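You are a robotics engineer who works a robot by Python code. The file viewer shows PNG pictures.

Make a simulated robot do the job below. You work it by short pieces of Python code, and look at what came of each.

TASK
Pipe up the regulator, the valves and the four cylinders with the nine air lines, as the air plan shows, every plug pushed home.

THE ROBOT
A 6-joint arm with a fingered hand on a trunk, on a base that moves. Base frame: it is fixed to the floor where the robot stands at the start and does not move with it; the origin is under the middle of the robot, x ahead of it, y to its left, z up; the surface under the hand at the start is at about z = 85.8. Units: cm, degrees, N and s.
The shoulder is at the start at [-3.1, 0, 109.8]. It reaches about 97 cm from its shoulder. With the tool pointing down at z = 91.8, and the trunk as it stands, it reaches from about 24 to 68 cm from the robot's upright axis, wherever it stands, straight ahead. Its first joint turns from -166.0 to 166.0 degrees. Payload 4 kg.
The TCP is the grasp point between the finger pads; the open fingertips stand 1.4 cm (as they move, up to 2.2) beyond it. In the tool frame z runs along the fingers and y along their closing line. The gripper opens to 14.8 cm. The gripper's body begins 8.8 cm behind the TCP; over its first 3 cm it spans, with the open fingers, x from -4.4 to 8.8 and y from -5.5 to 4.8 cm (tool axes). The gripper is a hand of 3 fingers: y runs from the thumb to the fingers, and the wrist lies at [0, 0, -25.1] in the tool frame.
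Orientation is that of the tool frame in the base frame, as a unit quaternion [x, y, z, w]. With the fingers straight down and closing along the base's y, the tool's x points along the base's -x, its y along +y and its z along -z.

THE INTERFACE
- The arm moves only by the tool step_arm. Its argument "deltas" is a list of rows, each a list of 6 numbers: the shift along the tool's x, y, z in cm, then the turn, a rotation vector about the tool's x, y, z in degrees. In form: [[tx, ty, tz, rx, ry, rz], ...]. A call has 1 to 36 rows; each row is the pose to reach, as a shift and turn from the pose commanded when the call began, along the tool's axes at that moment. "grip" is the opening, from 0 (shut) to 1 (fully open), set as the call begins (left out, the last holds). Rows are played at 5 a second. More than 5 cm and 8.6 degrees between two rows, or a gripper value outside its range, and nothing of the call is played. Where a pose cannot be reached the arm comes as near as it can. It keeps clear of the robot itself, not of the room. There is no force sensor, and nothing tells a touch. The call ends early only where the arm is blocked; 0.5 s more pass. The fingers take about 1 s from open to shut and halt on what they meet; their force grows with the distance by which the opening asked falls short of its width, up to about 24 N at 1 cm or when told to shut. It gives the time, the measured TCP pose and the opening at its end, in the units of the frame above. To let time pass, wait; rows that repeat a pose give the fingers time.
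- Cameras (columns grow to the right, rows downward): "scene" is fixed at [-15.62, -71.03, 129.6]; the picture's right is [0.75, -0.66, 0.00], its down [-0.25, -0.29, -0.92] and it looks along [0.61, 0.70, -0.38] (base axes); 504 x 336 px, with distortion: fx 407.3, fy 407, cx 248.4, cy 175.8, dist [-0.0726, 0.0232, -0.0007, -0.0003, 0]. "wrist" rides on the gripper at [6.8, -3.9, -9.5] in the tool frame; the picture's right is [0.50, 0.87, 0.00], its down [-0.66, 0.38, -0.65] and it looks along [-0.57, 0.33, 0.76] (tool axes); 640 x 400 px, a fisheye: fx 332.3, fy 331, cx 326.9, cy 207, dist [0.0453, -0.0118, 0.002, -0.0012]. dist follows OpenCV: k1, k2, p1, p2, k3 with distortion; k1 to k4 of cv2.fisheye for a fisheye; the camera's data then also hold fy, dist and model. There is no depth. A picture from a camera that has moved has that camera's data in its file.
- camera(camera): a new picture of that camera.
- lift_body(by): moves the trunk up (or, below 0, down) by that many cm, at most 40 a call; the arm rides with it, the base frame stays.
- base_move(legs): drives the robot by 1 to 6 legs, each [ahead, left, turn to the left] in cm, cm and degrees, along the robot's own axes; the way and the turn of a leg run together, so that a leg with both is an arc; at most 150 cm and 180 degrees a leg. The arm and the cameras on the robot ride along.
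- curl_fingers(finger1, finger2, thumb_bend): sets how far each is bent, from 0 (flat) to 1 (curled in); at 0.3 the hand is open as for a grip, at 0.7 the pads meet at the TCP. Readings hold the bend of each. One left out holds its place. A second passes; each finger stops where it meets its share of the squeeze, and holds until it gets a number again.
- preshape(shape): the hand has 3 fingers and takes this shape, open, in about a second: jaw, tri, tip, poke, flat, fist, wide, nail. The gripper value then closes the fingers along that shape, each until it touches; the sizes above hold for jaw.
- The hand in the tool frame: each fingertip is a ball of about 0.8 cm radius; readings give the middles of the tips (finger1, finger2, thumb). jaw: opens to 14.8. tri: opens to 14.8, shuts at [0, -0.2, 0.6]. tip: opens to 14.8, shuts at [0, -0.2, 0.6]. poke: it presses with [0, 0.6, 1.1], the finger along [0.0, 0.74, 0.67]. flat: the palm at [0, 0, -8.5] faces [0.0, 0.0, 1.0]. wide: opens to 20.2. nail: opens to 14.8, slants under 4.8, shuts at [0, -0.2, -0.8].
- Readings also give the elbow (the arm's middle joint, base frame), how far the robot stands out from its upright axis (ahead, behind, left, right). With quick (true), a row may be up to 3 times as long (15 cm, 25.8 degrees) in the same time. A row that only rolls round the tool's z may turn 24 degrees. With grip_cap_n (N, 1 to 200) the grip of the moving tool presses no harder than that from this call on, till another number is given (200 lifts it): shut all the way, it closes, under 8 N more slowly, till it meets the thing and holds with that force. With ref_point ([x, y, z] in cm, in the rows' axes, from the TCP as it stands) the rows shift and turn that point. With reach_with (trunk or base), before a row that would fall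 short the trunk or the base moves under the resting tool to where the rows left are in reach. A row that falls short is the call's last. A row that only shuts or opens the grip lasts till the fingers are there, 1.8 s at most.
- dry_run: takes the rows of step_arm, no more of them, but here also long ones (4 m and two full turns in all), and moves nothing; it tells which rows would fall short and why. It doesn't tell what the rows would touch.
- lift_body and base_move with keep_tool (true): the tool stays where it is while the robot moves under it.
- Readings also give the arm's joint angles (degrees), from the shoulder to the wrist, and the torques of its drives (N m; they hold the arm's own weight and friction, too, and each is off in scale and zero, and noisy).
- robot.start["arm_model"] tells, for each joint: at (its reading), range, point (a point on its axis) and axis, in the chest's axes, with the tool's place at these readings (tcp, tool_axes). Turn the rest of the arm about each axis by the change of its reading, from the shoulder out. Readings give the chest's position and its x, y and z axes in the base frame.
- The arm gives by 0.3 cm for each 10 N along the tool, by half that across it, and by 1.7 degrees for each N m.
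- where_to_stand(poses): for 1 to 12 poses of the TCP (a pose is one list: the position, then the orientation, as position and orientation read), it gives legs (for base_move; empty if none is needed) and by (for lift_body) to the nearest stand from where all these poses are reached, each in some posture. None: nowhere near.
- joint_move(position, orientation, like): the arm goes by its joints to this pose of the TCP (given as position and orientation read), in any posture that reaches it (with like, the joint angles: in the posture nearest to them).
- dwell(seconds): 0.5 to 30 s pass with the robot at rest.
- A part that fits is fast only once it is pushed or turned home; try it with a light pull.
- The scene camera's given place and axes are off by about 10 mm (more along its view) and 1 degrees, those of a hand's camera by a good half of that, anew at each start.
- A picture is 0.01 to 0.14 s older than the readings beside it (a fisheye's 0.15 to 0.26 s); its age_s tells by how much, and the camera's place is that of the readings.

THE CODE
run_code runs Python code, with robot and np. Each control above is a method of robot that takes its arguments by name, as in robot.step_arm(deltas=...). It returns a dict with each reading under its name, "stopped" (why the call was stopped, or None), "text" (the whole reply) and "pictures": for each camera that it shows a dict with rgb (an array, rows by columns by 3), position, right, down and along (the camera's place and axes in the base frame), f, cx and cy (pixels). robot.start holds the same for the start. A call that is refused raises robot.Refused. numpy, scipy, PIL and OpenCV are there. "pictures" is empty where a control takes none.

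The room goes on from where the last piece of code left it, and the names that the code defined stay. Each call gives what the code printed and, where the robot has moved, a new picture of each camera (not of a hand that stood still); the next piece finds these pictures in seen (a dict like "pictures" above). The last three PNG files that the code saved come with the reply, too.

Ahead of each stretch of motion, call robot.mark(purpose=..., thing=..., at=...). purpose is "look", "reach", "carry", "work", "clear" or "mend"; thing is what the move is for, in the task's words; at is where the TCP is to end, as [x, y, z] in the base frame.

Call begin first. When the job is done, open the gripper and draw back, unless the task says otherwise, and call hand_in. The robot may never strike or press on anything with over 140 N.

Request:
begin()

```text
The code runs in /workdir/runs/start0.
time_s: 0.0
position: [34.31, -3.93, 112.1]
orientation: [-0.001, 1.0, 0.0, 0.001]
finger_gap: 14.8
shape: jaw
bend: [0.3, 0.3, 0.3]
fingertips: [[7.16, 4.08, 0.57], [-7.01, 4.09, 0.62], [0.01, -8.21, 0.59]]
joint angles: [6.9, -8.0, 0.0, 112.3, 1.2, 66.9, -97.3]
joint torques: [0.19, -9.61, 0.06, -6.84, -0.1, -0.09, 0.02]
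elbow: [1.51, 0.2, 147.39]
trunk travel left (down, up): [-25.0, 6.7]
robot x, y, heading: [0.38, -0.42, -0.1]
stands out: [42.6, 29.3, 33.1, 26.0]
chest position: [-6.0, -0.03, 110.28]
chest axes: [[0.988, 0.0, -0.1541], [0.0, 1.0, 0.0], [0.1541, 0.0, 0.988]]
at 0 s; pictures: scene, wrist
```

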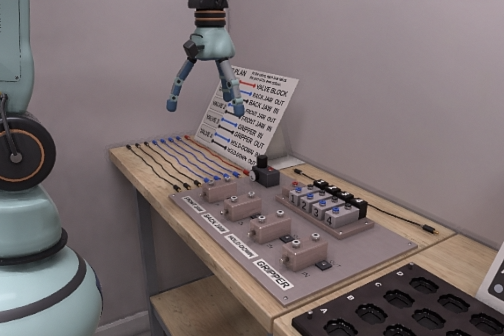

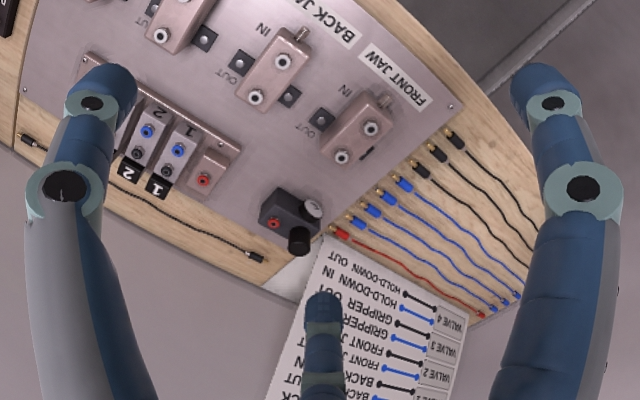

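```python
import cv2, os, json
from PIL import Image
print(robot.start.keys())
print(robot.start['arm_model'])
for k,p in robot.start['pictures'].items():
    print(k,{a:b for a,b in p.items() if a!='rgb'})
def up(rgb,box,s,name):
    x0,y0,x1,y1=box
    im=Image.fromarray(rgb).crop(box).resize((int((x1-x0)*s),int((y1-y0)*s)),Image.BICUBIC)
    im.save(name)
P0=robot.start['pictures']
up(P0['scene']['rgb'],(100,50,460,320),4,'a.png')
up(P0['wrist']['rgb'],(0,0,640,400),2.5,'b.png')
print(os.listdir('.'))
```

```text
dict_keys(['stopped', 'text', 'time_s', 'position', 'orientation', 'finger_gap', 'shape', 'bend', 'fingertips', 'joint angles', 'joint torques', 'elbow', 'trunk travel left (down, up)', 'robot x, y, heading', 'stands out', 'chest position', 'chest axes', 'pictures', 'arm_model'])
{'at': [6.91, -8.0, 0.0, 112.3, 1.16, 66.88, -97.28], 'range': [[-164.0, 164.0], [-84.0, 118.0], [0.0, 0.0], [2.0, 147.0], [-164.0, 164.0], [-115.0, 115.0], [-172.0, 172.0]], 'point': [[3.0, 0.0, -16.75], [3.0, 0.0, 0.0], [1.45, 0.19, 11.12], [1.57, 0.17, 37.6], [13.14, -1.23, 38.56], [35.75, -3.97, 32.75], [36.83, -3.97, 25.83]], 'axis': [[0.0, 0.0, -1.0], [0.1203, 0.9927, 0.0], [0.0, 0.0, 0.0], [0.1203, 0.9927, 0.0], [0.9619, -0.1166, -0.2471], [0.1252, 0.9919, 0.0196], [0.1543, 0.0, -0.988]], 'slides': [False, False, False, False, False, False, False], 'tcp': [39.61, -3.97, 7.98], 'tool_axes': [[-0.988, 0.0, -0.1543], [0.0, 1.0, 0.0], [0.1543, 0.0, -0.988]]}
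scene {'position': array([-15.62, -71.03, 129.6 ]), 'right': array([ 0.7525, -0.6586,  0.    ]), 'down': array([-0.2513, -0.2871, -0.9244]), 'along': array([ 0.6088,  0.6956, -0.3815]), 'f': 407.3, 'cx': 248.4, 'cy': 175.8, 'fy': 407.0, 'dist': array([-0.0726,  0.0232, -0.0007, -0.0003,  0.    ]), 'model': 'radial', 'age_s': 0.046}
wrist {'position': array([ 27.66,  -7.81, 121.36]), 'right': array([-5.004e-01,  8.658e-01,  7.000e-04]), 'down': array([0.6551, 0.378 , 0.6542]), 'along': array([ 0.5662,  0.3278, -0.7563]), 'f': 332.3, 'cx': 326.9, 'cy': 207.0, 'fy': 331.0, 'dist': array([ 0.0453, -0.0118,  0.002 , -0.0012]), 'model': 'fisheye', 'age_s': 0.18}
['now.json', '.link', '.new', 'a.png', '.mark', '.shown', 'printed.txt', 'pics', 'b.png']
at 0 s; pictures: a.png, b.png
```

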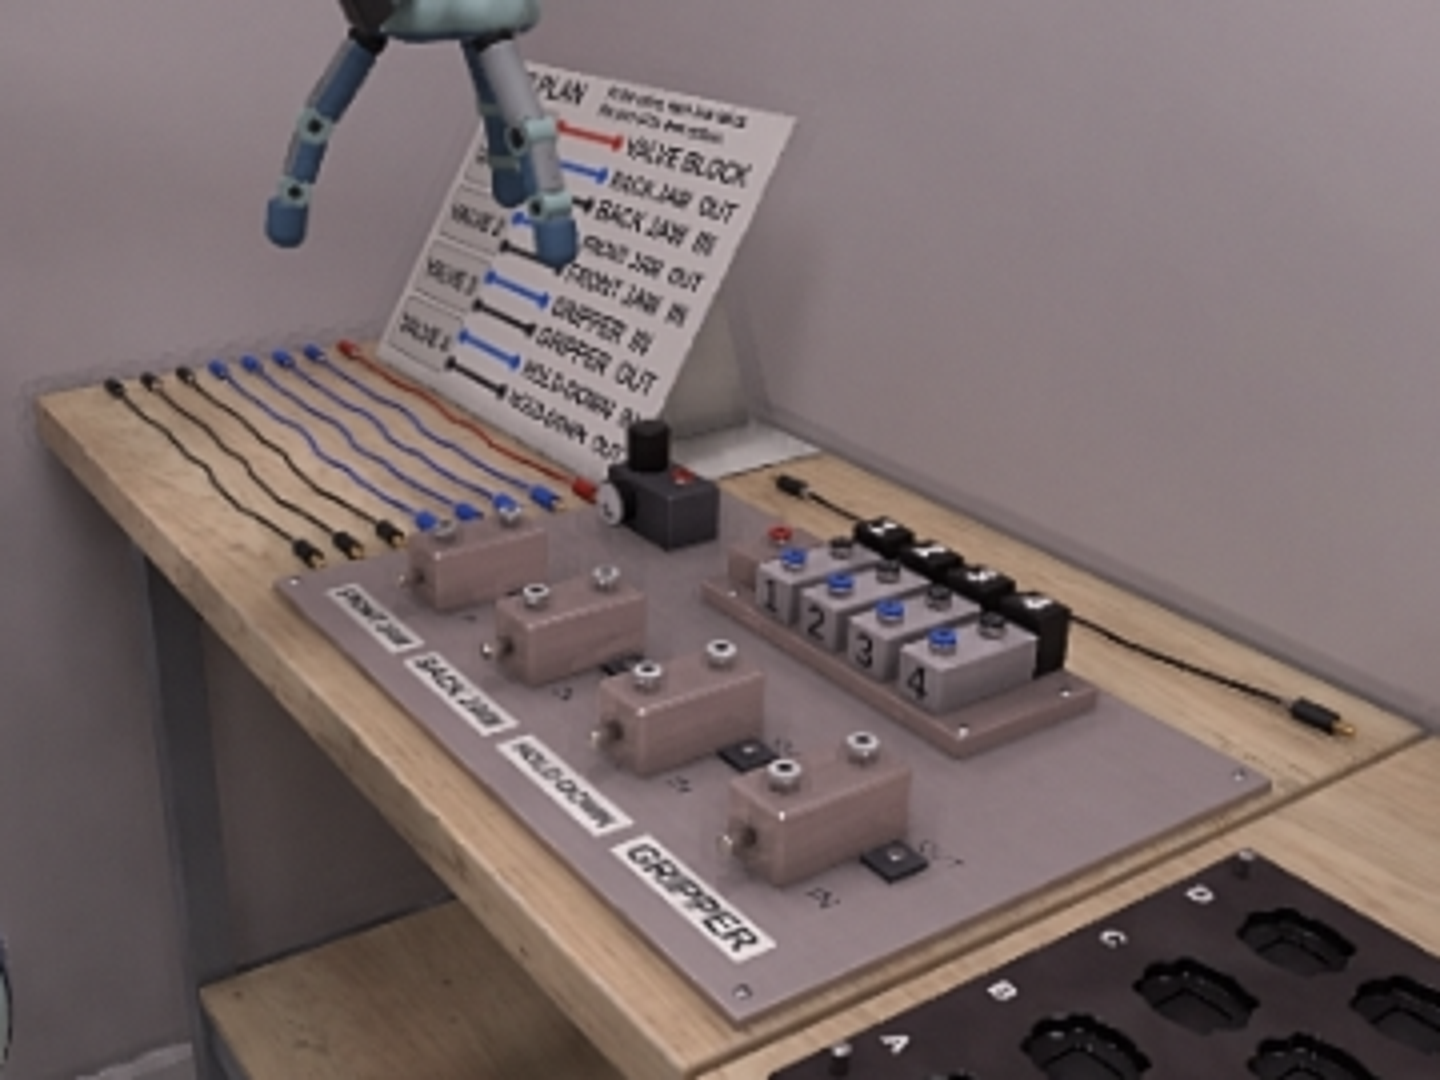

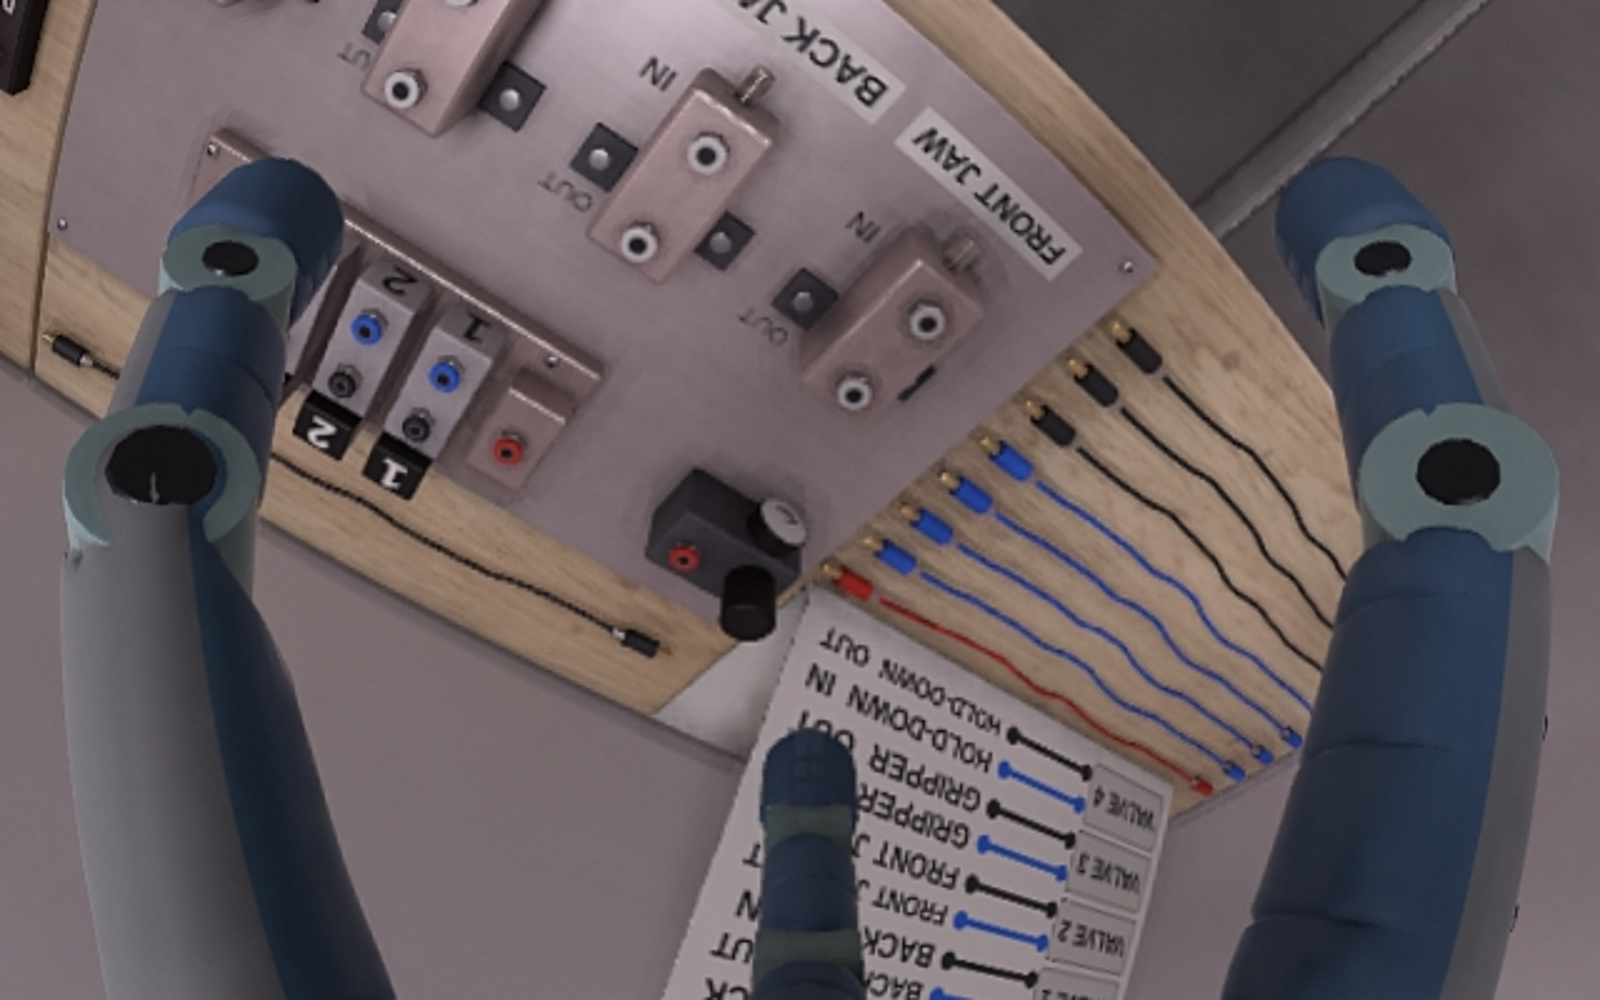

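```python
from scipy.spatial.transform import Rotation as Rot
from scipy.optimize import least_squares
np.set_printoptions(precision=2,suppress=True,linewidth=160)
def camR(p):
    M=np.array([p['right'],p['down'],p['along']],float)
    u,s,vt=np.linalg.svd(M); return u@vt
def proj(p,X):
    X=np.asarray(X,float); sh=X.shape[:-1]
    Y=(X.reshape(-1,3)-p['position'])@camR(p).T
    d=p['dist']
    if p['model']=='fisheye':
        r=np.hypot(Y[:,0],Y[:,1])+1e-12; th=np.arctan2(r,Y[:,2])
        td=th*(1+d[0]*th**2+d[1]*th**4+d[2]*th**6+d[3]*th**8)
        x=Y[:,0]/r*td; y=Y[:,1]/r*td
    else:
        a=Y[:,0]/Y[:,2]; b=Y[:,1]/Y[:,2]; r2=a*a+b*b
        k=1+d[0]*r2+d[1]*r2**2+d[4]*r2**3
        x=a*k+2*d[2]*a*b+d[3]*(r2+2*a*a); y=b*k+d[2]*(r2+2*b*b)+2*d[3]*a*b
    return np.stack([p['f']*x+p['cx'],p['fy']*y+p['cy']],-1).reshape(*sh,2)
def ray(p,uv):
    uv=np.asarray(uv,float).reshape(-1,2); d=p['dist']
    x=(uv[:,0]-p['cx'])/p['f']; y=(uv[:,1]-p['cy'])/p['fy']
    if p['model']=='fisheye':
        td=np.hypot(x,y)+1e-12; th=td.copy()
        for i in range(20): th=td/(1+d[0]*th**2+d[1]*th**4+d[2]*th**6+d[3]*th**8)
        v=np.stack([x/td*np.sin(th),y/td*np.sin(th),np.cos(th)],-1)
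    else:
        K=np.array([[p['f'],0,p['cx']],[0,p['fy'],p['cy']],[0,0,1.]])
        n=cv2.undistortPoints(uv.reshape(-1,1,2),K,np.array(d)).reshape(-1,2)
        v=np.c_[n,np.ones(len(n))]; v/=np.linalg.norm(v,axis=1)[:,None]
    v=v@camR(p)
    return v[0] if len(v)==1 else v
def onz(p,uv,z):
    v=np.atleast_2d(ray(p,uv)); X=p['position']+v*((z-p['position'][2])/v[:,2])[:,None]
    return X[0] if len(X)==1 else X
def tri(obs):
    A=np.zeros((3,3)); b=np.zeros(3)
    for p,uv in obs:
        v=ray(p,uv); M=np.eye(3)-np.outer(v,v); A+=M; b+=M@p['position']
    X=np.linalg.solve(A,b)
    return X,[float(np.linalg.norm(np.cross(X-p['position'],ray(p,uv)))) for p,uv in obs]
def ortho(p,xr,yr,z,s,name=None,grid=5):
    # picture: up=+x, left=+y
    xs=np.arange(xr[1],xr[0],-1/s); ys=np.arange(yr[1],yr[0],-1/s)
    G=np.stack([np.repeat(xs[:,None],len(ys),1),np.repeat(ys[None],len(xs),0),np.full((len(xs),len(ys)),z)],-1)
    uv=proj(p,G).astype(np.float32)
    im=cv2.remap(p['rgb'],uv[...,0],uv[...,1],cv2.INTER_CUBIC)
    if grid:
        im=im.copy()
        for x in np.arange(np.ceil(xr[0]/grid)*grid,xr[1],grid):
            r=int(round((xr[1]-x)*s)); cv2.putText(im,'%g'%x,(2,r-2),0,0.45,(255,255,0),1)
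            for y in np.arange(np.ceil(yr[0]/grid)*grid,yr[1],grid):
                c=int(round((yr[1]-y)*s)); cv2.drawMarker(im,(c,r),(0,255,0),cv2.MARKER_CROSS,7,1)
        for y in np.arange(np.ceil(yr[0]/grid)*grid,yr[1],grid):
            c=int(round((yr[1]-y)*s)); cv2.putText(im,'%g'%y,(c+2,12),0,0.45,(255,255,0),1)
    if name: Image.fromarray(im).save(name)
    return im
W0=P0['wrist'];S0=P0['scene']
def sp(x,y): return ((x+.5)/4-.5+100,(y+.5)/4-.5+50)
def wp(x,y): return ((x+.5)/2.5-.5,(y+.5)/2.5-.5)
pairs={'FJin':((443,527),(927,322)),'FJout':((510,513),(853,394)),'BJin':((536,593),(707,156)),'BJout':((606,574),(638,244)),'HDout':((721,651),(401,90)),
'reg':((682,475),(684,558)),'vb':((780,535),(507,451)),'v1b':((795,556),(444,377)),'v1k':((841,544),(416,428)),'v2b':((840,581),(366,329)),'v2k':((888,569),(342,383)),
'screw':((295,581),(1127,267)),'screw2':((1239,774),(62,224)),'k1':((307,550),(1137,349)),'k1b':((1316,715),(70,349)),'red2':((347,347),(1205,788))}
for k,(a,b) in pairs.items():
    X,e=tri([(S0,sp(*a)),(W0,wp(*b))]); print(k,X,np.round(e,2))
ortho(W0,(20,75),(-40,55),86.3,16,'a.png')
ortho(S0,(20,75),(-40,55),86.3,16,'b.png')
```

```text
FJin [38.84  4.6  89.91] [0.6 0.6]
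FJout [43.45  3.74 89.94] [0.62 0.62]
BJin [36.94 -6.7  90.11] [0.54 0.54]
BJout [41.43 -7.55 90.29] [0.54 0.54]
HDout [ 39.53 -18.7   90.37] [0.53 0.53]
reg [55.97  1.15 90.29] [0.65 0.65]
vb [54.34 -9.22 89.79] [0.63 0.63]
v1b [ 51.22 -13.16  90.55] [0.53 0.53]
v1k [ 54.66 -13.75  90.57] [0.56 0.56]
v2b [ 50.45 -17.3   90.62] [0.52 0.52]
v2k [ 53.96 -17.9   90.55] [0.53 0.53]
screw [33.04 13.33 84.74] [0.52 0.52]
screw2 [ 56.04 -39.6   85.76] [0.41 0.41]
k1 [36.23 16.91 84.81] [0.56 0.56]
k1b [ 65.08 -39.25  85.6 ] [0.37 0.37]
red2 [67.16 59.39 83.22] [0.62 0.62]
at 0 s; pictures: a.png, b.png
```

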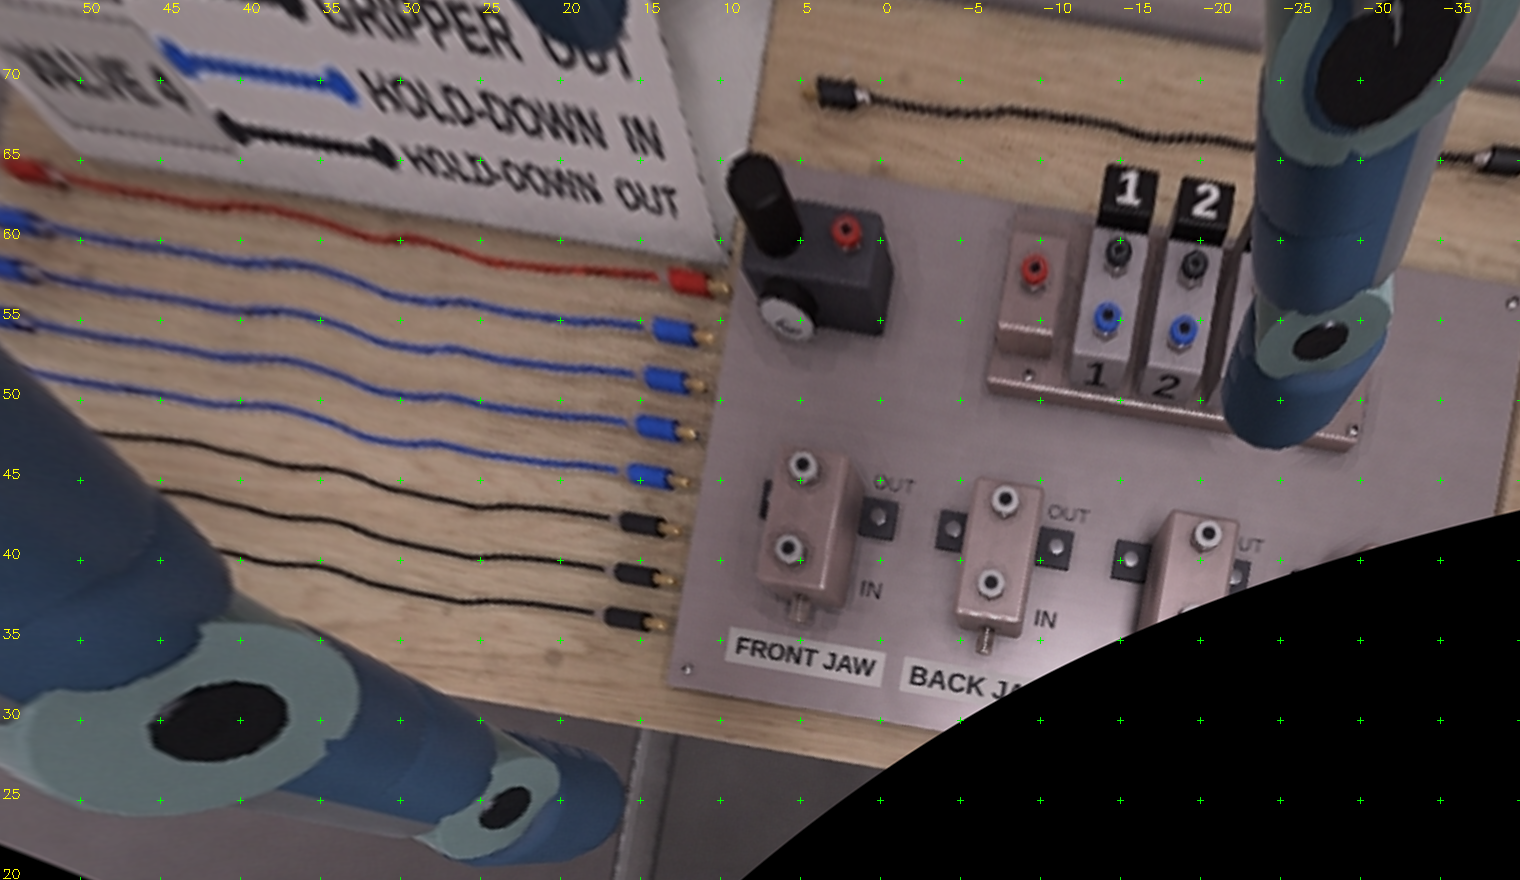

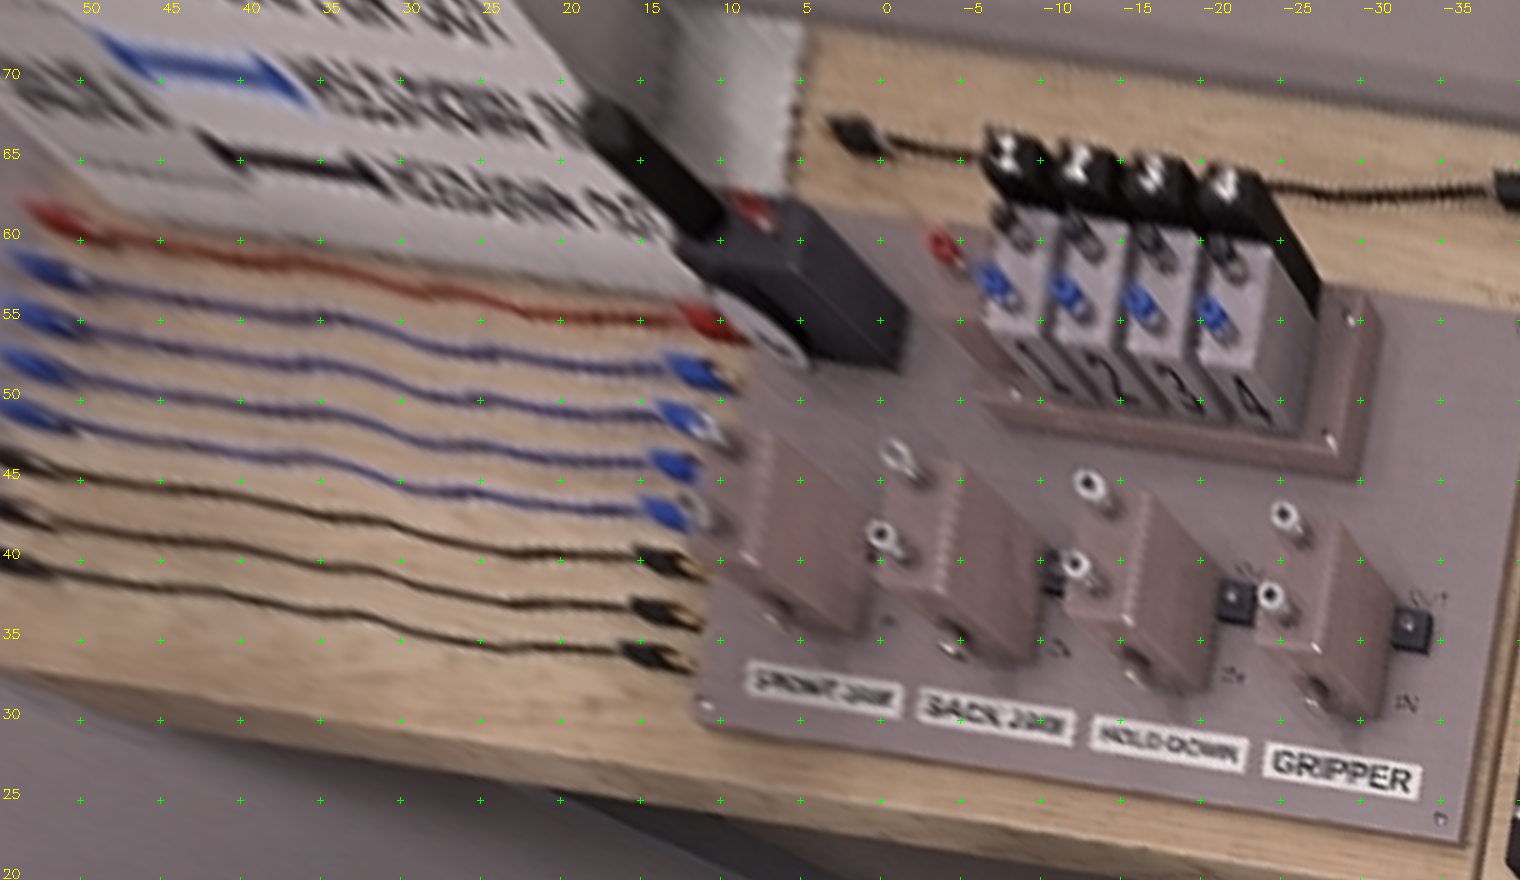

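```python
def avgpic(cam,n=6):
    ps=[robot.camera(camera=cam)['pictures'][cam] for i in range(n)]
    p=dict(ps[-1]); p['rgb']=np.clip(np.mean([q['rgb'].astype(float) for q in ps],0)+.5,0,255).astype(np.uint8)
    return p,ps
Wa,ps=avgpic('wrist'); print('wrist noise',np.std(ps[0]['rgb'].astype(float)-ps[1]['rgb']))
Sa,ps=avgpic('scene'); print('scene noise',np.std(ps[0]['rgb'].astype(float)-ps[1]['rgb']))
up(Sa['rgb'],(150,10,310,180),6,'a.png')
up(Wa['rgb'],(320,110,500,260),7,'b.png')
r=robot.camera(camera='wrist'); print(r['text'])
```

```text
wrist noise 1.4019751954707365
scene noise 1.0855733425345795
taken
at 0 s; pictures: a.png, b.png
```

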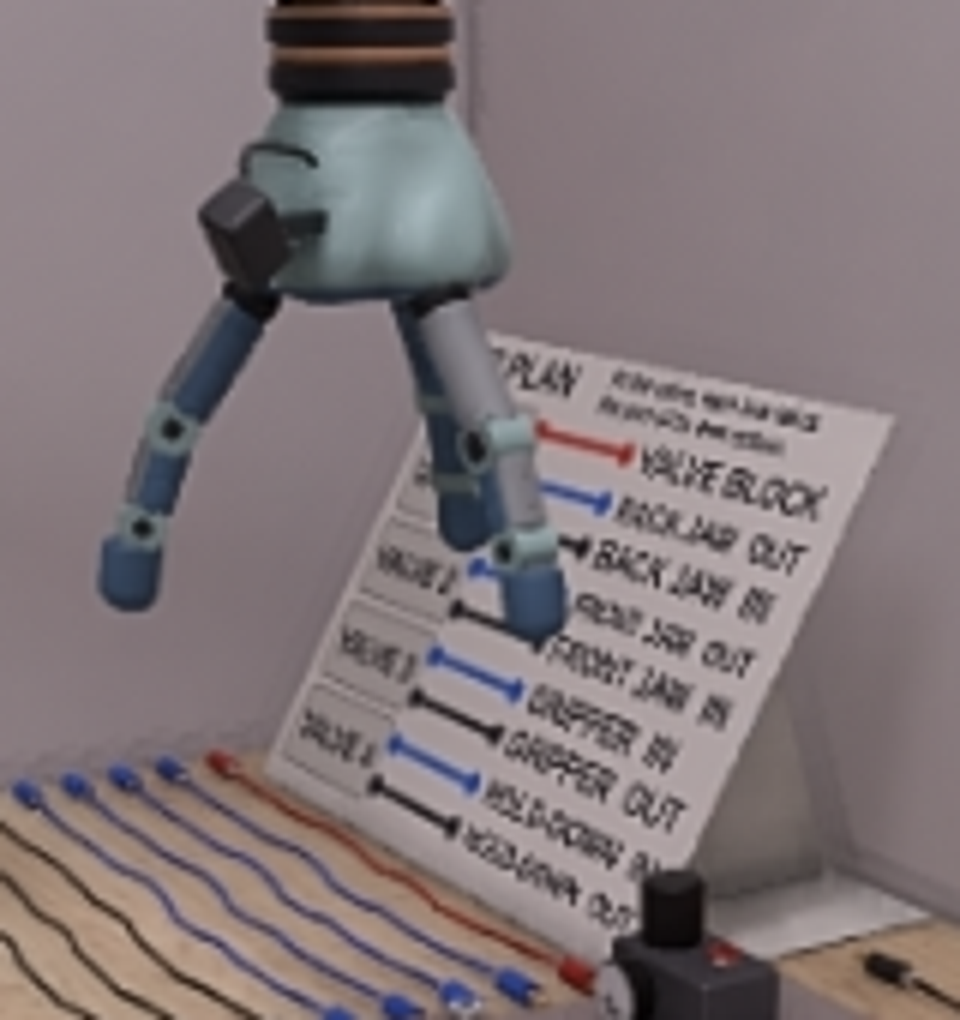

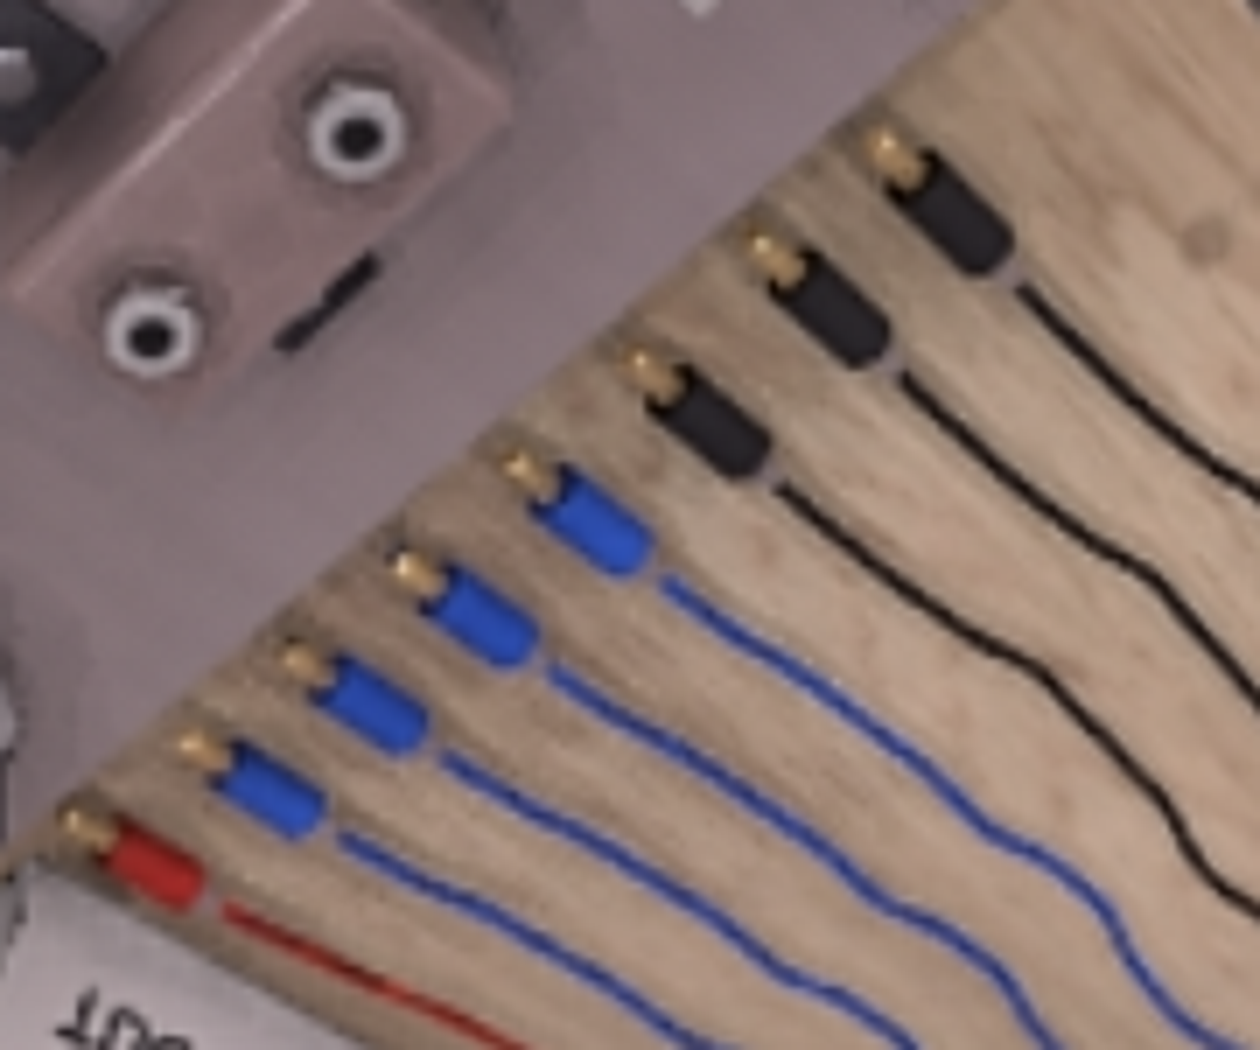

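```python
from scipy.interpolate import PchipInterpolator, CubicSpline
from scipy.spatial.transform import Slerp, RotationSpline
import pickle
Z=np.array([0,0,1.])
def unit(v): v=np.asarray(v,float); return v/np.linalg.norm(v)
class St: pass
G=St(); G.p=np.array(robot.start['position'],float); G.R=Rot.from_quat(robot.start['orientation']); G.r=robot.start; G.views=[]
def addview(r,tag=''):
    if r.get('pictures') and 'wrist' in r['pictures']:
        G.views.append(dict(tag=tag,w=r['pictures']['wrist'],s=r['pictures'].get('scene'),p=np.array(r['position']),R=Rot.from_quat(r['orientation']),tips=np.array(r['fingertips']),cp=G.p.copy(),cR=G.R))
addview(robot.start,'start'); G.views[0]['w']=Wa; G.views[0]['s']=Sa
def rows_of(poses):
    Ri=G.R.inv()
    return [list(map(float,np.r_[Ri.apply(p-G.p),np.degrees((Ri*R).as_rotvec())])) for p,R in poses]
def path(wps,v=3.5,w=7.0,start=None,ease=True):
    P=[G.p if start is None else start[0]]+[np.asarray(a[0],float) for a in wps]; Rs=[G.R if start is None else start[1]]+[a[1] for a in wps]
    d=[max(np.linalg.norm(P[i+1]-P[i])/v,np.degrees((Rs[i].inv()*Rs[i+1]).magnitude())/w,1e-3) for i in range(len(wps))]
    t=np.r_[0,np.cumsum(d)]
    tt=np.linspace(0,t[-1],600)
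    pp=PchipInterpolator(t,np.array(P))(tt) if len(P)>2 else P[0]+np.outer(tt/t[-1],P[1]-P[0])
    RR=Slerp(t,Rot.concatenate(Rs))(tt)
    ds=np.maximum(np.linalg.norm(np.diff(pp,axis=0),axis=1)/v,np.degrees((RR[:-1].inv()*RR[1:]).magnitude())/w)+1e-9
    s=np.r_[0,np.cumsum(ds)]; L=s[-1]
    n=max(1,int(np.ceil(L+(1.0 if ease and L>1.5 else 0)-1e-3)))
    wts=np.ones(n)
    if ease and n>=3: wts[0]=.55; wts[-1]=.45
    q=np.cumsum(wts)/wts.sum()*L
    ti=np.clip(np.interp(q,s,tt),0,t[-1]); ti[-1]=t[-1]
    pi=PchipInterpolator(t,np.array(P))(ti) if len(P)>2 else P[0]+np.outer(ti/t[-1],P[1]-P[0])
    Ri=Slerp(t,Rot.concatenate(Rs))(ti)
    return [(pi[i],Ri[i]) for i in range(n)]
def show(r):
    R=Rot.from_quat(r['orientation'])
    print('t',r['time_s'],'pos',r['position'],'err',np.array(r['position'])-G.p,'rot err',np.degrees((R*G.R.inv()).as_rotvec()),'gap',r['finger_gap'],'stopped',r['stopped'])
    print('  tips',r['fingertips'],'bend',r['bend'],'\n  q',r['joint angles'],'tau',r['joint torques'])
def play(poses,tag='',quiet=False,**kw):
    while poses:
        ch,poses=poses[:36],poses[36:]
        r=robot.step_arm(deltas=rows_of(ch),**kw); G.r=r
        G.p,G.R=ch[-1][0].copy(),ch[-1][1]
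        if not quiet or r['stopped']: show(r)
        if r['stopped']:
            print(r['text']); G.p=np.array(r['position']); G.R=Rot.from_quat(r['orientation']); addview(r,tag); return r
    addview(r,tag); return r
def go(wps,v=3.5,w=7.0,tag='',**kw): return play(path(wps,v,w),tag,**kw)
def dry(poses):
    r=robot.dry_run(deltas=rows_of(poses[:36])); return r['text']
EF={'thumb':np.array([0,-1.,0]),'f1':np.array([.866,.5,0]),'f2':np.array([-.866,.5,0])}
def graspR(a,th,top='thumb'):
    a=unit([a[0],a[1],0]); t=np.radians(th)
    z=a*np.sin(t)-Z*np.cos(t); e=a*np.cos(t)+Z*np.sin(t)
    et=unit(EF[top]); zt=Z
    return Rot.from_matrix(np.c_[e,np.cross(z,e),z]@np.c_[et,np.cross(zt,et),zt].T)
def downR(yaw): return Rot.from_euler('z',yaw,degrees=True)*Rot.from_quat([0,1,0,0])
Rg=graspR([-.12,-1],48)
print(Rg.as_matrix())
print(dry([(np.array([36.5,16,87.]),Rg)]))
for nm,p in dict(HD=(39.5,-18.7,92),V4k=(52.6,-26,92),GR=(33,-29,92),reg=(56,1,92)).items():
    print(nm,dry([(np.array(p,float),downR(0))]))
print('far L',dry([(np.array([69,2,87.]),graspR([.12,1],40,'f1'))]))
print('far R',dry([(np.array([65,-39,87.]),graspR([-.12,-1],40))]))
```

```text
[[-0.99  0.08 -0.09]
 [ 0.12  0.66 -0.74]
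 [-0.   -0.74 -0.67]]
every row is in reach
fingertips at the last pose, as now bent (base frame): [[29.7, 19.1, 83.5], [43.8, 17.4, 83.5], [35.8, 10.1, 92.7]]
HD every row is in reach
fingertips at the last pose, as now bent (base frame): [[32.4, -14.6, 91.4], [46.6, -14.7, 91.3], [39.4, -26.9, 91.4]]
V4k every row is in reach
fingertips at the last pose, as now bent (base frame): [[45.4, -22.0, 91.3], [59.6, -22.0, 91.3], [52.5, -34.3, 91.3]]
GR every row is in reach
fingertips at the last pose, as now bent (base frame): [[25.8, -24.9, 91.4], [40.0, -25.0, 91.4], [32.9, -37.2, 91.4]]
reg every row is in reach
fingertips at the last pose, as now bent (base frame): [[48.9, 5.0, 91.3], [63.1, 5.0, 91.3], [56.0, -7.3, 91.3]]
far L every row is in reach
fingertips at the last pose, as now bent (base frame): [[69.8, 8.5, 91.7], [75.7, -1.7, 83.8], [61.6, 0.0, 83.8]]
far R would fall short: row 1 (row 1: the arm is stretched; short by 1.7 cm and 1.0 degrees; no clear posture reaches the last pose from here; it does with the base 10.0 cm ahead and 0.0 to the left; it does with the tool turned by [-3.0, -23.0, 19.0] degrees about the base axes; with reach_with the robot looks for a place from which the rows are in reach)
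fingertips at the last pose, as now bent (base frame): [[58.2, -35.5, 83.8], [72.3, -37.2, 83.8], [64.1, -45.7, 91.7]]
at 0 s; pictures: scene, wrist
```

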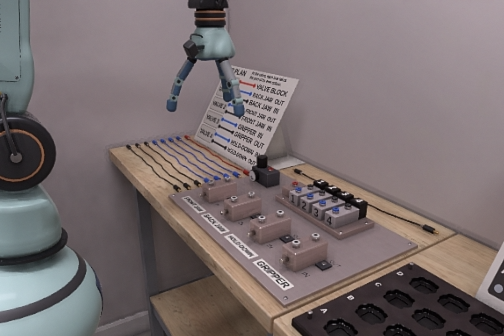

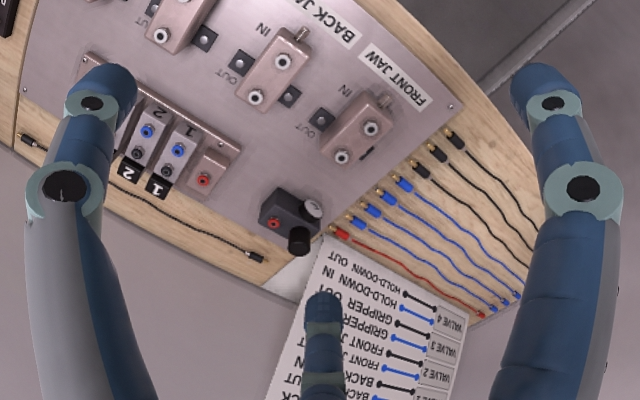

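```python
robot.mark(purpose='reach',thing='black air line, first plug',at=[36.4,16.0,86.8])
r=go([((35.5,10,102),graspR([-.12,-1],30))],grip=0.25,tag='in1')
up(r['pictures']['wrist']['rgb'],(0,0,640,400),2.5,'a.png')
up(r['pictures']['scene']['rgb'],(150,50,310,190),6,'b.png')
```

```text
t 1.7 pos [35.6, 9.86, 101.92] err [ 0.1  -0.14 -0.08] rot err [-0.18  0.2   0.03] gap 5.46 stopped None
  tips [[2.62, 1.51, 0.62], [-2.64, 1.49, 0.62], [-0.04, -3.97, 0.62]] bend [0.58, 0.58, 0.53] 
  q [-30.7, 14.1, 0.0, 108.9, -29.3, 72.2, -37.2] tau [-1.2, -15.52, -0.14, -5.89, -0.36, 0.38, 0.02]
Traceback (most recent call last):
  File "code5", line 4, in <module>
    up(r['pictures']['wrist']['rgb'],(0,0,640,400),2.5,'a.png')
       ~~~~~~~~~~~~~^^^^^^^^^
KeyError: 'wrist'
at 2 s; pictures: scene, wrist
```

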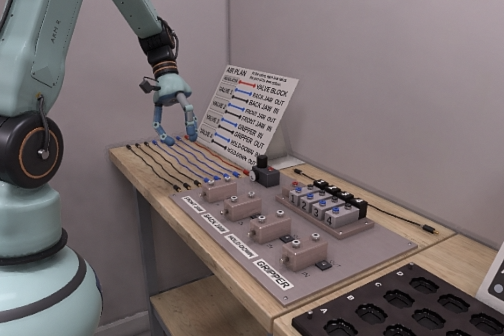

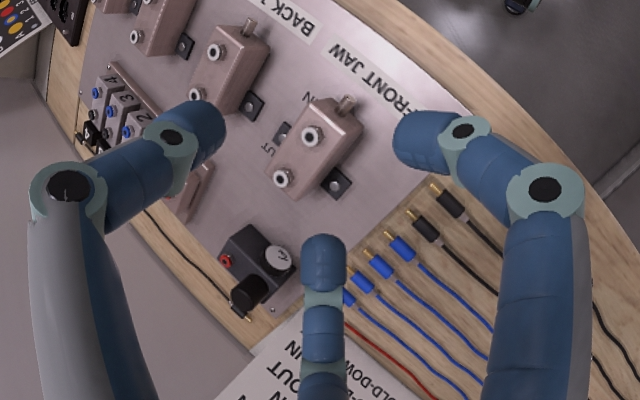

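```python
print(r['text']); print(r['pictures'].keys())
c=robot.camera(camera='wrist'); print({k:v for k,v in c.items() if k!='pictures'}); print({k:v for k,v in c['pictures']['wrist'].items() if k!='rgb'})
print({k:v for k,v in seen['wrist'].items() if k!='rgb'})
print(open('now.json').read()[:1500])
up(seen['scene']['rgb'],(180,50,310,180),8,'b.png')
up(c['pictures']['wrist']['rgb'],(0,0,640,400),2.5,'a.png')
```

```text
time_s: 1.7
position: [35.6, 9.86, 101.92]
orientation: [0.057, 0.964, -0.26, -0.017]
finger_gap: 5.46
shape: jaw
bend: [0.58, 0.58, 0.53]
fingertips: [[2.62, 1.51, 0.62], [-2.64, 1.49, 0.62], [-0.04, -3.97, 0.62]]
joint angles: [-30.7, 14.1, 0.0, 108.9, -29.3, 72.2, -37.2]
joint torques: [-1.2, -15.52, -0.14, -5.89, -0.36, 0.38, 0.02]
elbow: [13.33, 6.56, 143.17]
joints allow a turn about the tool's z of: [210.0, -130.0]
trunk travel left (down, up): [-25.0, 6.7]
robot x, y, heading: [0.38, -0.42, -0.1]
stands out: [43.0, 29.3, 33.1, 26.0]
chest position: [-5.99, -0.03, 110.28]
chest axes: [[0.988, 0.0, -0.1542], [0.0, 1.0, 0.0], [0.1542, 0.0, 0.988]]
dict_keys([])
{'stopped': None, 'text': 'taken', 'taken': ''}
{'position': array([ 29.06,  12.17, 112.1 ]), 'right': array([-0.41,  0.8 , -0.43]), 'down': array([0.73, 0.57, 0.37]), 'along': array([ 0.55, -0.16, -0.82]), 'f': 332.3, 'cx': 326.9, 'cy': 207.0, 'fy': 331.0, 'dist': array([ 0.05, -0.01,  0.  , -0.  ]), 'model': 'fisheye', 'age_s': 0.195}
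{'position': array([ 29.14,  12.13, 112.03]), 'right': array([-0.41,  0.8 , -0.43]), 'down': array([0.73, 0.57, 0.37]), 'along': array([ 0.55, -0.16, -0.82]), 'f': 332.3, 'cx': 326.9, 'cy': 207.0, 'fy': 331.0, 'dist': array([ 0.05, -0.01,  0.  , -0.  ]), 'model': 'fisheye', 'age_s': 0.194}
{"scene": "pics/024_scene", "wrist": "pics/024_wrist"}
at 2 s; pictures: b.png, a.png
```

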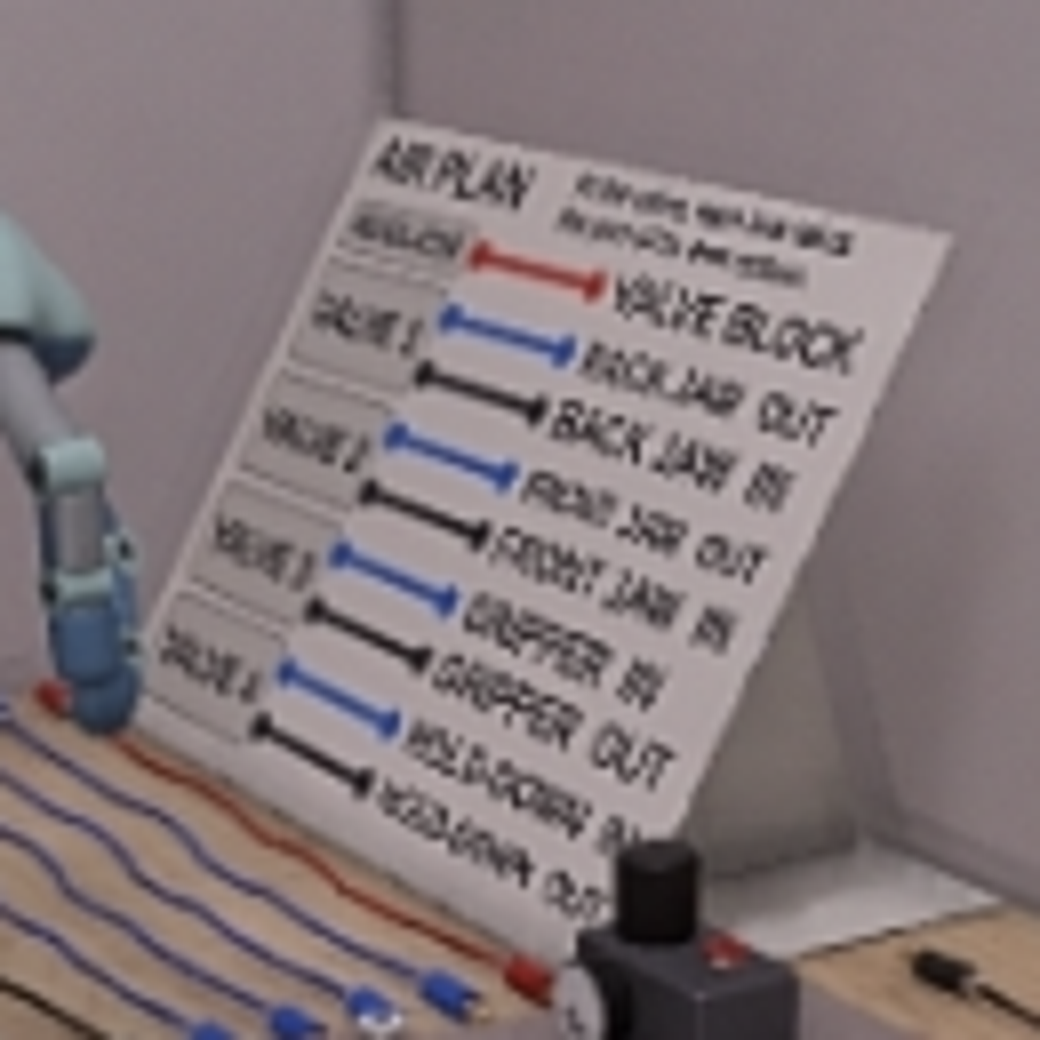

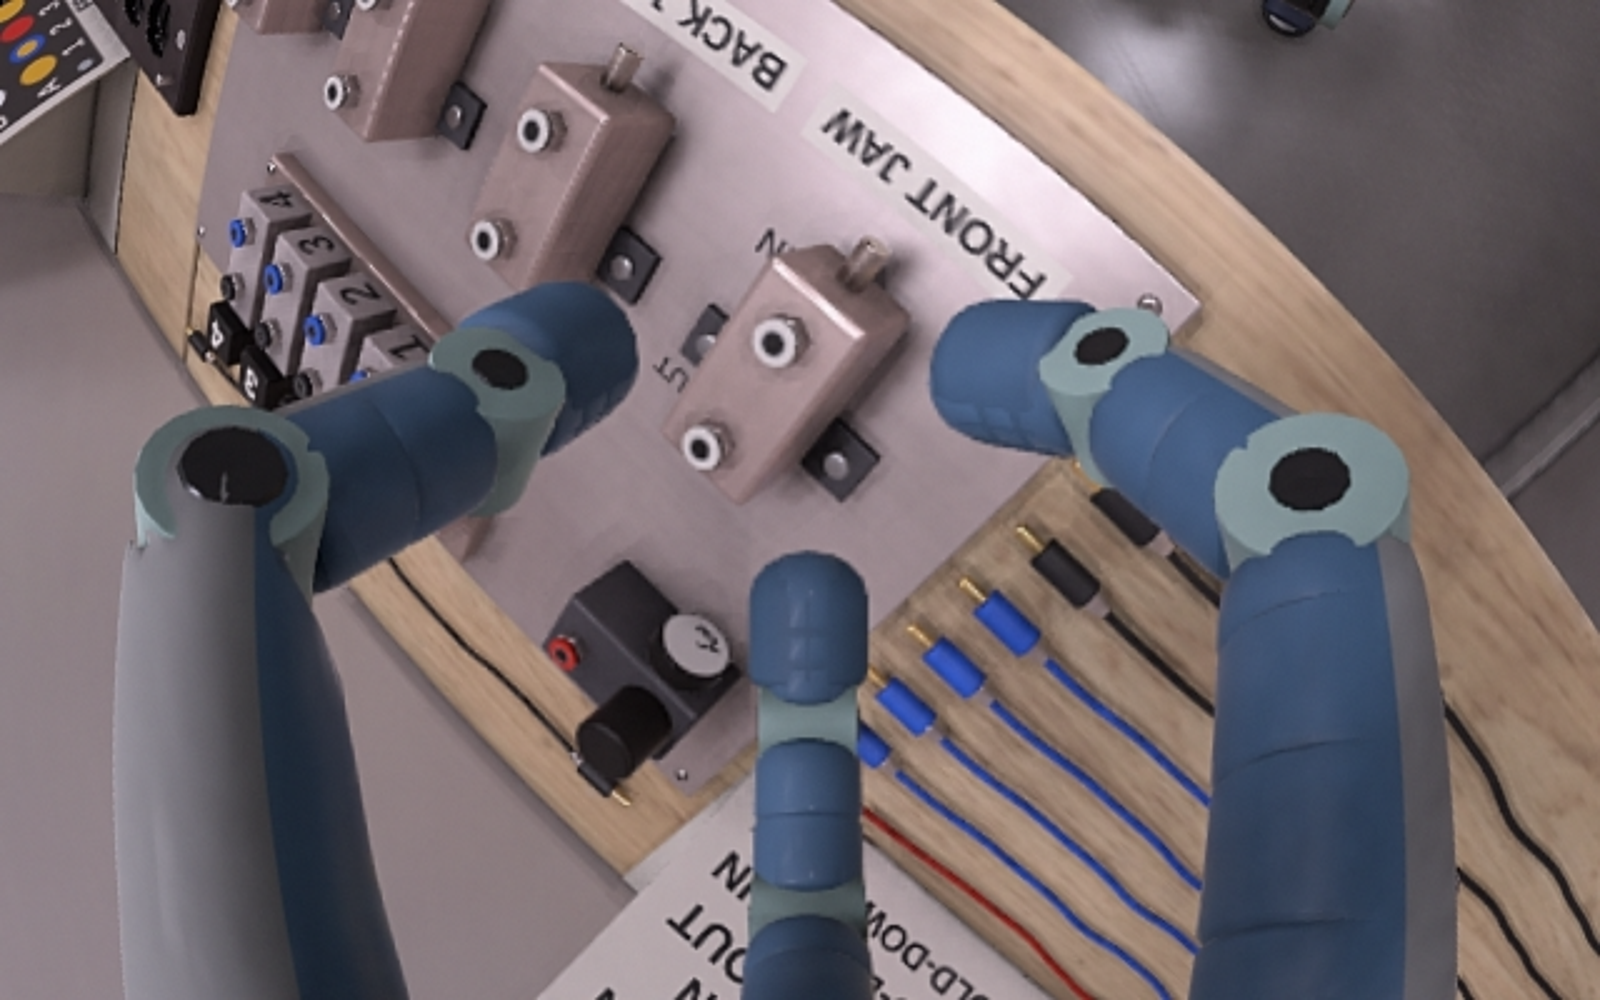

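```python
import time
CP=np.array([6.8,-3.9,-9.5])
def addview(r,tag=''):
    time.sleep(0.35)
    w=robot.camera(camera='wrist')['pictures']['wrist']; s=robot.camera(camera='scene')['pictures']['scene']
    v=dict(tag=tag,w=w,s=s,p=np.array(r['position']),R=Rot.from_quat(r['orientation']),tips=np.array(r['fingertips']),cp=G.p.copy(),cR=G.R,r=r)
    G.views.append(v); return v
v=addview(r,'in1')
v0=G.views[0]
for vv in G.views:
    Rm=vv['R'].as_matrix()
    print(np.round(Rm.T@(vv['w']['position']-vv['p']),3).tolist(), np.round(camR(vv['w'])@Rm,4).tolist(), vv['w']['position'].tolist(), vv['w']['right'].tolist())
# nominal camera in tool frame
def toolcam():
    p=dict(W0); p['position']=CP.copy(); p['right']=np.array([.5,.866,0]); al=unit([-.57,.329,.756]); p['along']=al; p['down']=np.cross(al,p['right']); return p
TC=toolcam()
def onplane(p,uv,p0,n):
    v=ray(p,uv); return p['position']+v*((np.array(p0)-p['position'])@n/(v@n))
for nm,e,pts in [('thumb',EF['thumb'],[(162,466),(230,259),(232,464),(500,368)]),('f1',EF['f1'],[(1458,472),(1382,258),(1310,479),(1101,345)])]:
    n=np.cross(Z,e); n*=np.sign(n@CP)
    for q in pts:
        X=onplane(TC,wp(*q),n*0.95,n); print(nm,q,'r,z',round(X@e,2),round(X[2],2))
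im=cv2.resize(v['w']['rgb'],None,fx=2.5,fy=2.5,interpolation=cv2.INTER_CUBIC)
for t in v['tips']:
    uv=proj(TC,t); rad=332*0.8/np.linalg.norm(t-CP); cv2.circle(im,tuple(np.int32((uv+.5)*2.5)),int(rad*2.5),(255,255,0),1)
Image.fromarray(im).save('a.png')
```

```text
[6.639, -3.867, -9.273] [[0.4986, 0.8668, -0.0017], [-0.6571, 0.3767, -0.6529], [-0.5653, 0.3267, 0.7574]] [27.66, -7.81, 121.36] [-0.5004, 0.8658, 0.0007]
[6.8, -3.798, -9.543] [[0.4992, 0.8665, -0.0025], [-0.6569, 0.3765, -0.6533], [-0.5651, 0.3278, 0.7571]] [29.06, 12.17, 112.1] [-0.408, 0.8043, -0.4321]
thumb (162, 466) r,z 7.07 -4.81
thumb (230, 259) r,z 8.3 -1.67
thumb (232, 464) r,z 6.53 -4.46
thumb (500, 368) r,z 4.75 -1.52
f1 (1458, 472) r,z 6.94 -4.82
f1 (1382, 258) r,z 8.1 -1.49
f1 (1310, 479) r,z 5.72 -4.18
f1 (1101, 345) r,z 4.56 -0.83
at 2 s; pictures: a.png
```

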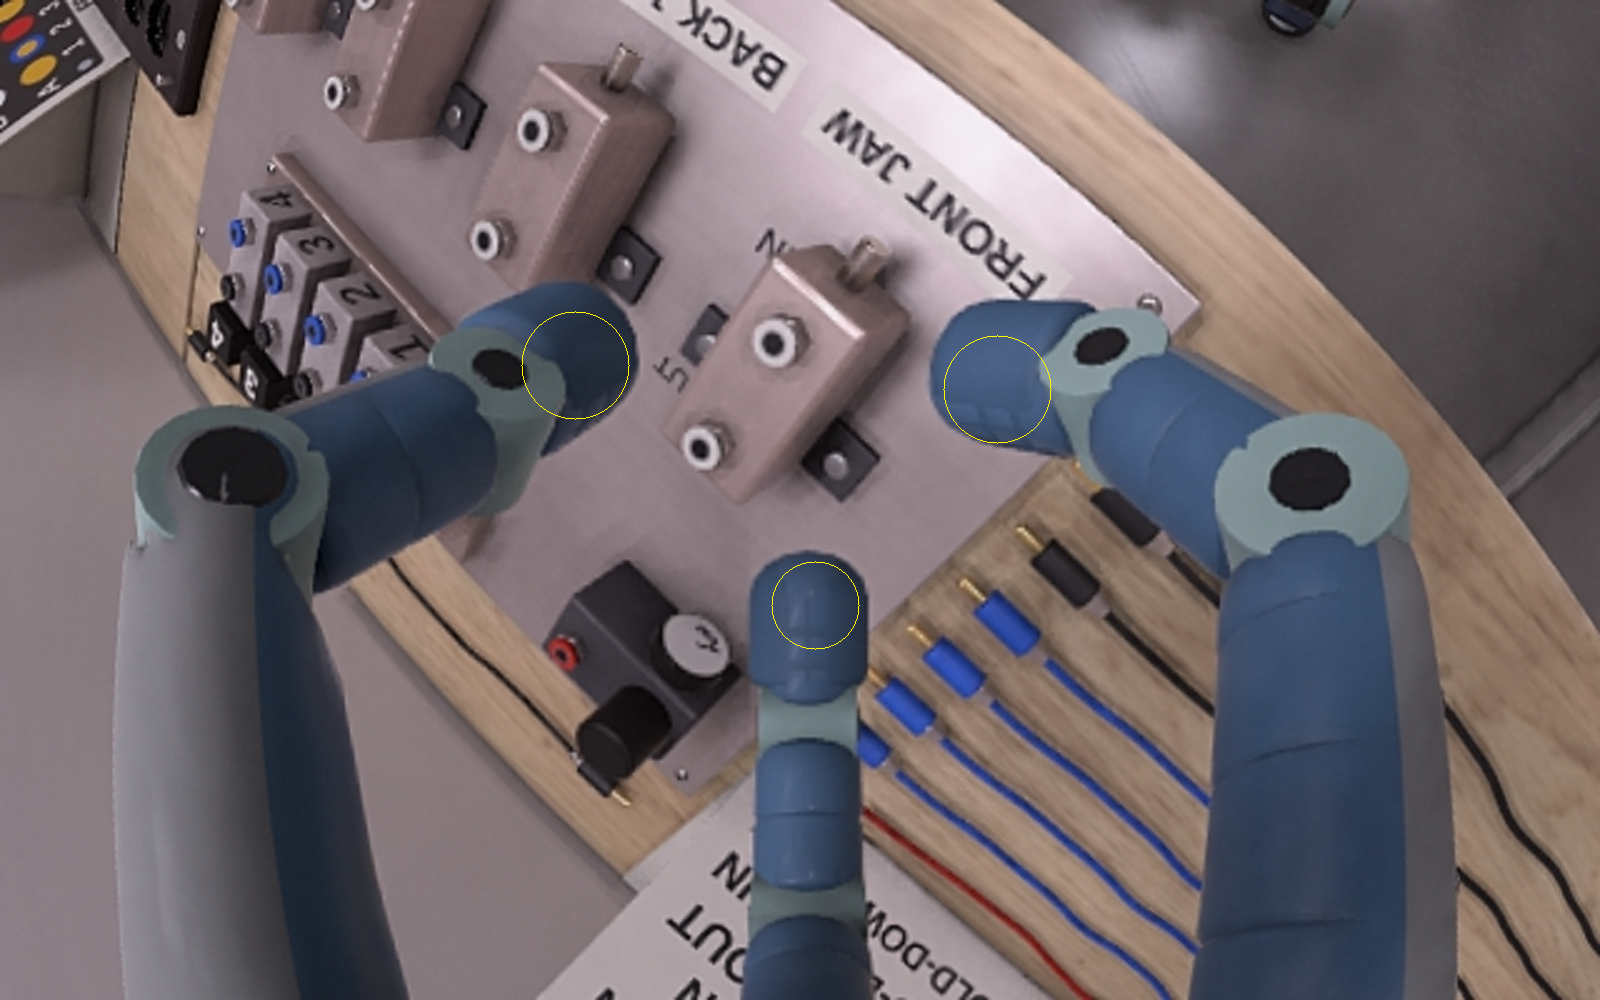

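```python
r=go([((36.3,17.0,92.5),graspR([-.12,-1],20))],grip=0.13,tag='pre1')
v=G.views[-1]
up(v['w']['rgb'],(0,0,640,400),2.5,'a.png')
```

```text
t 3.5 pos [36.25, 17.03, 92.45] err [-0.05  0.03 -0.05] rot err [-0.18  0.15 -0.28] gap 1.91 stopped None
  tips [[1.49, 0.9, 0.64], [-1.54, 0.91, 0.62], [-0.02, -1.84, 0.59]] bend [0.65, 0.65, 0.64] 
  q [-33.2, 23.6, 0.0, 108.6, -24.2, 56.4, -33.2] tau [-0.84, -17.8, -0.14, -5.14, -0.3, 0.31, 0.07]
at 4 s; pictures: scene, wrist, a.png
```

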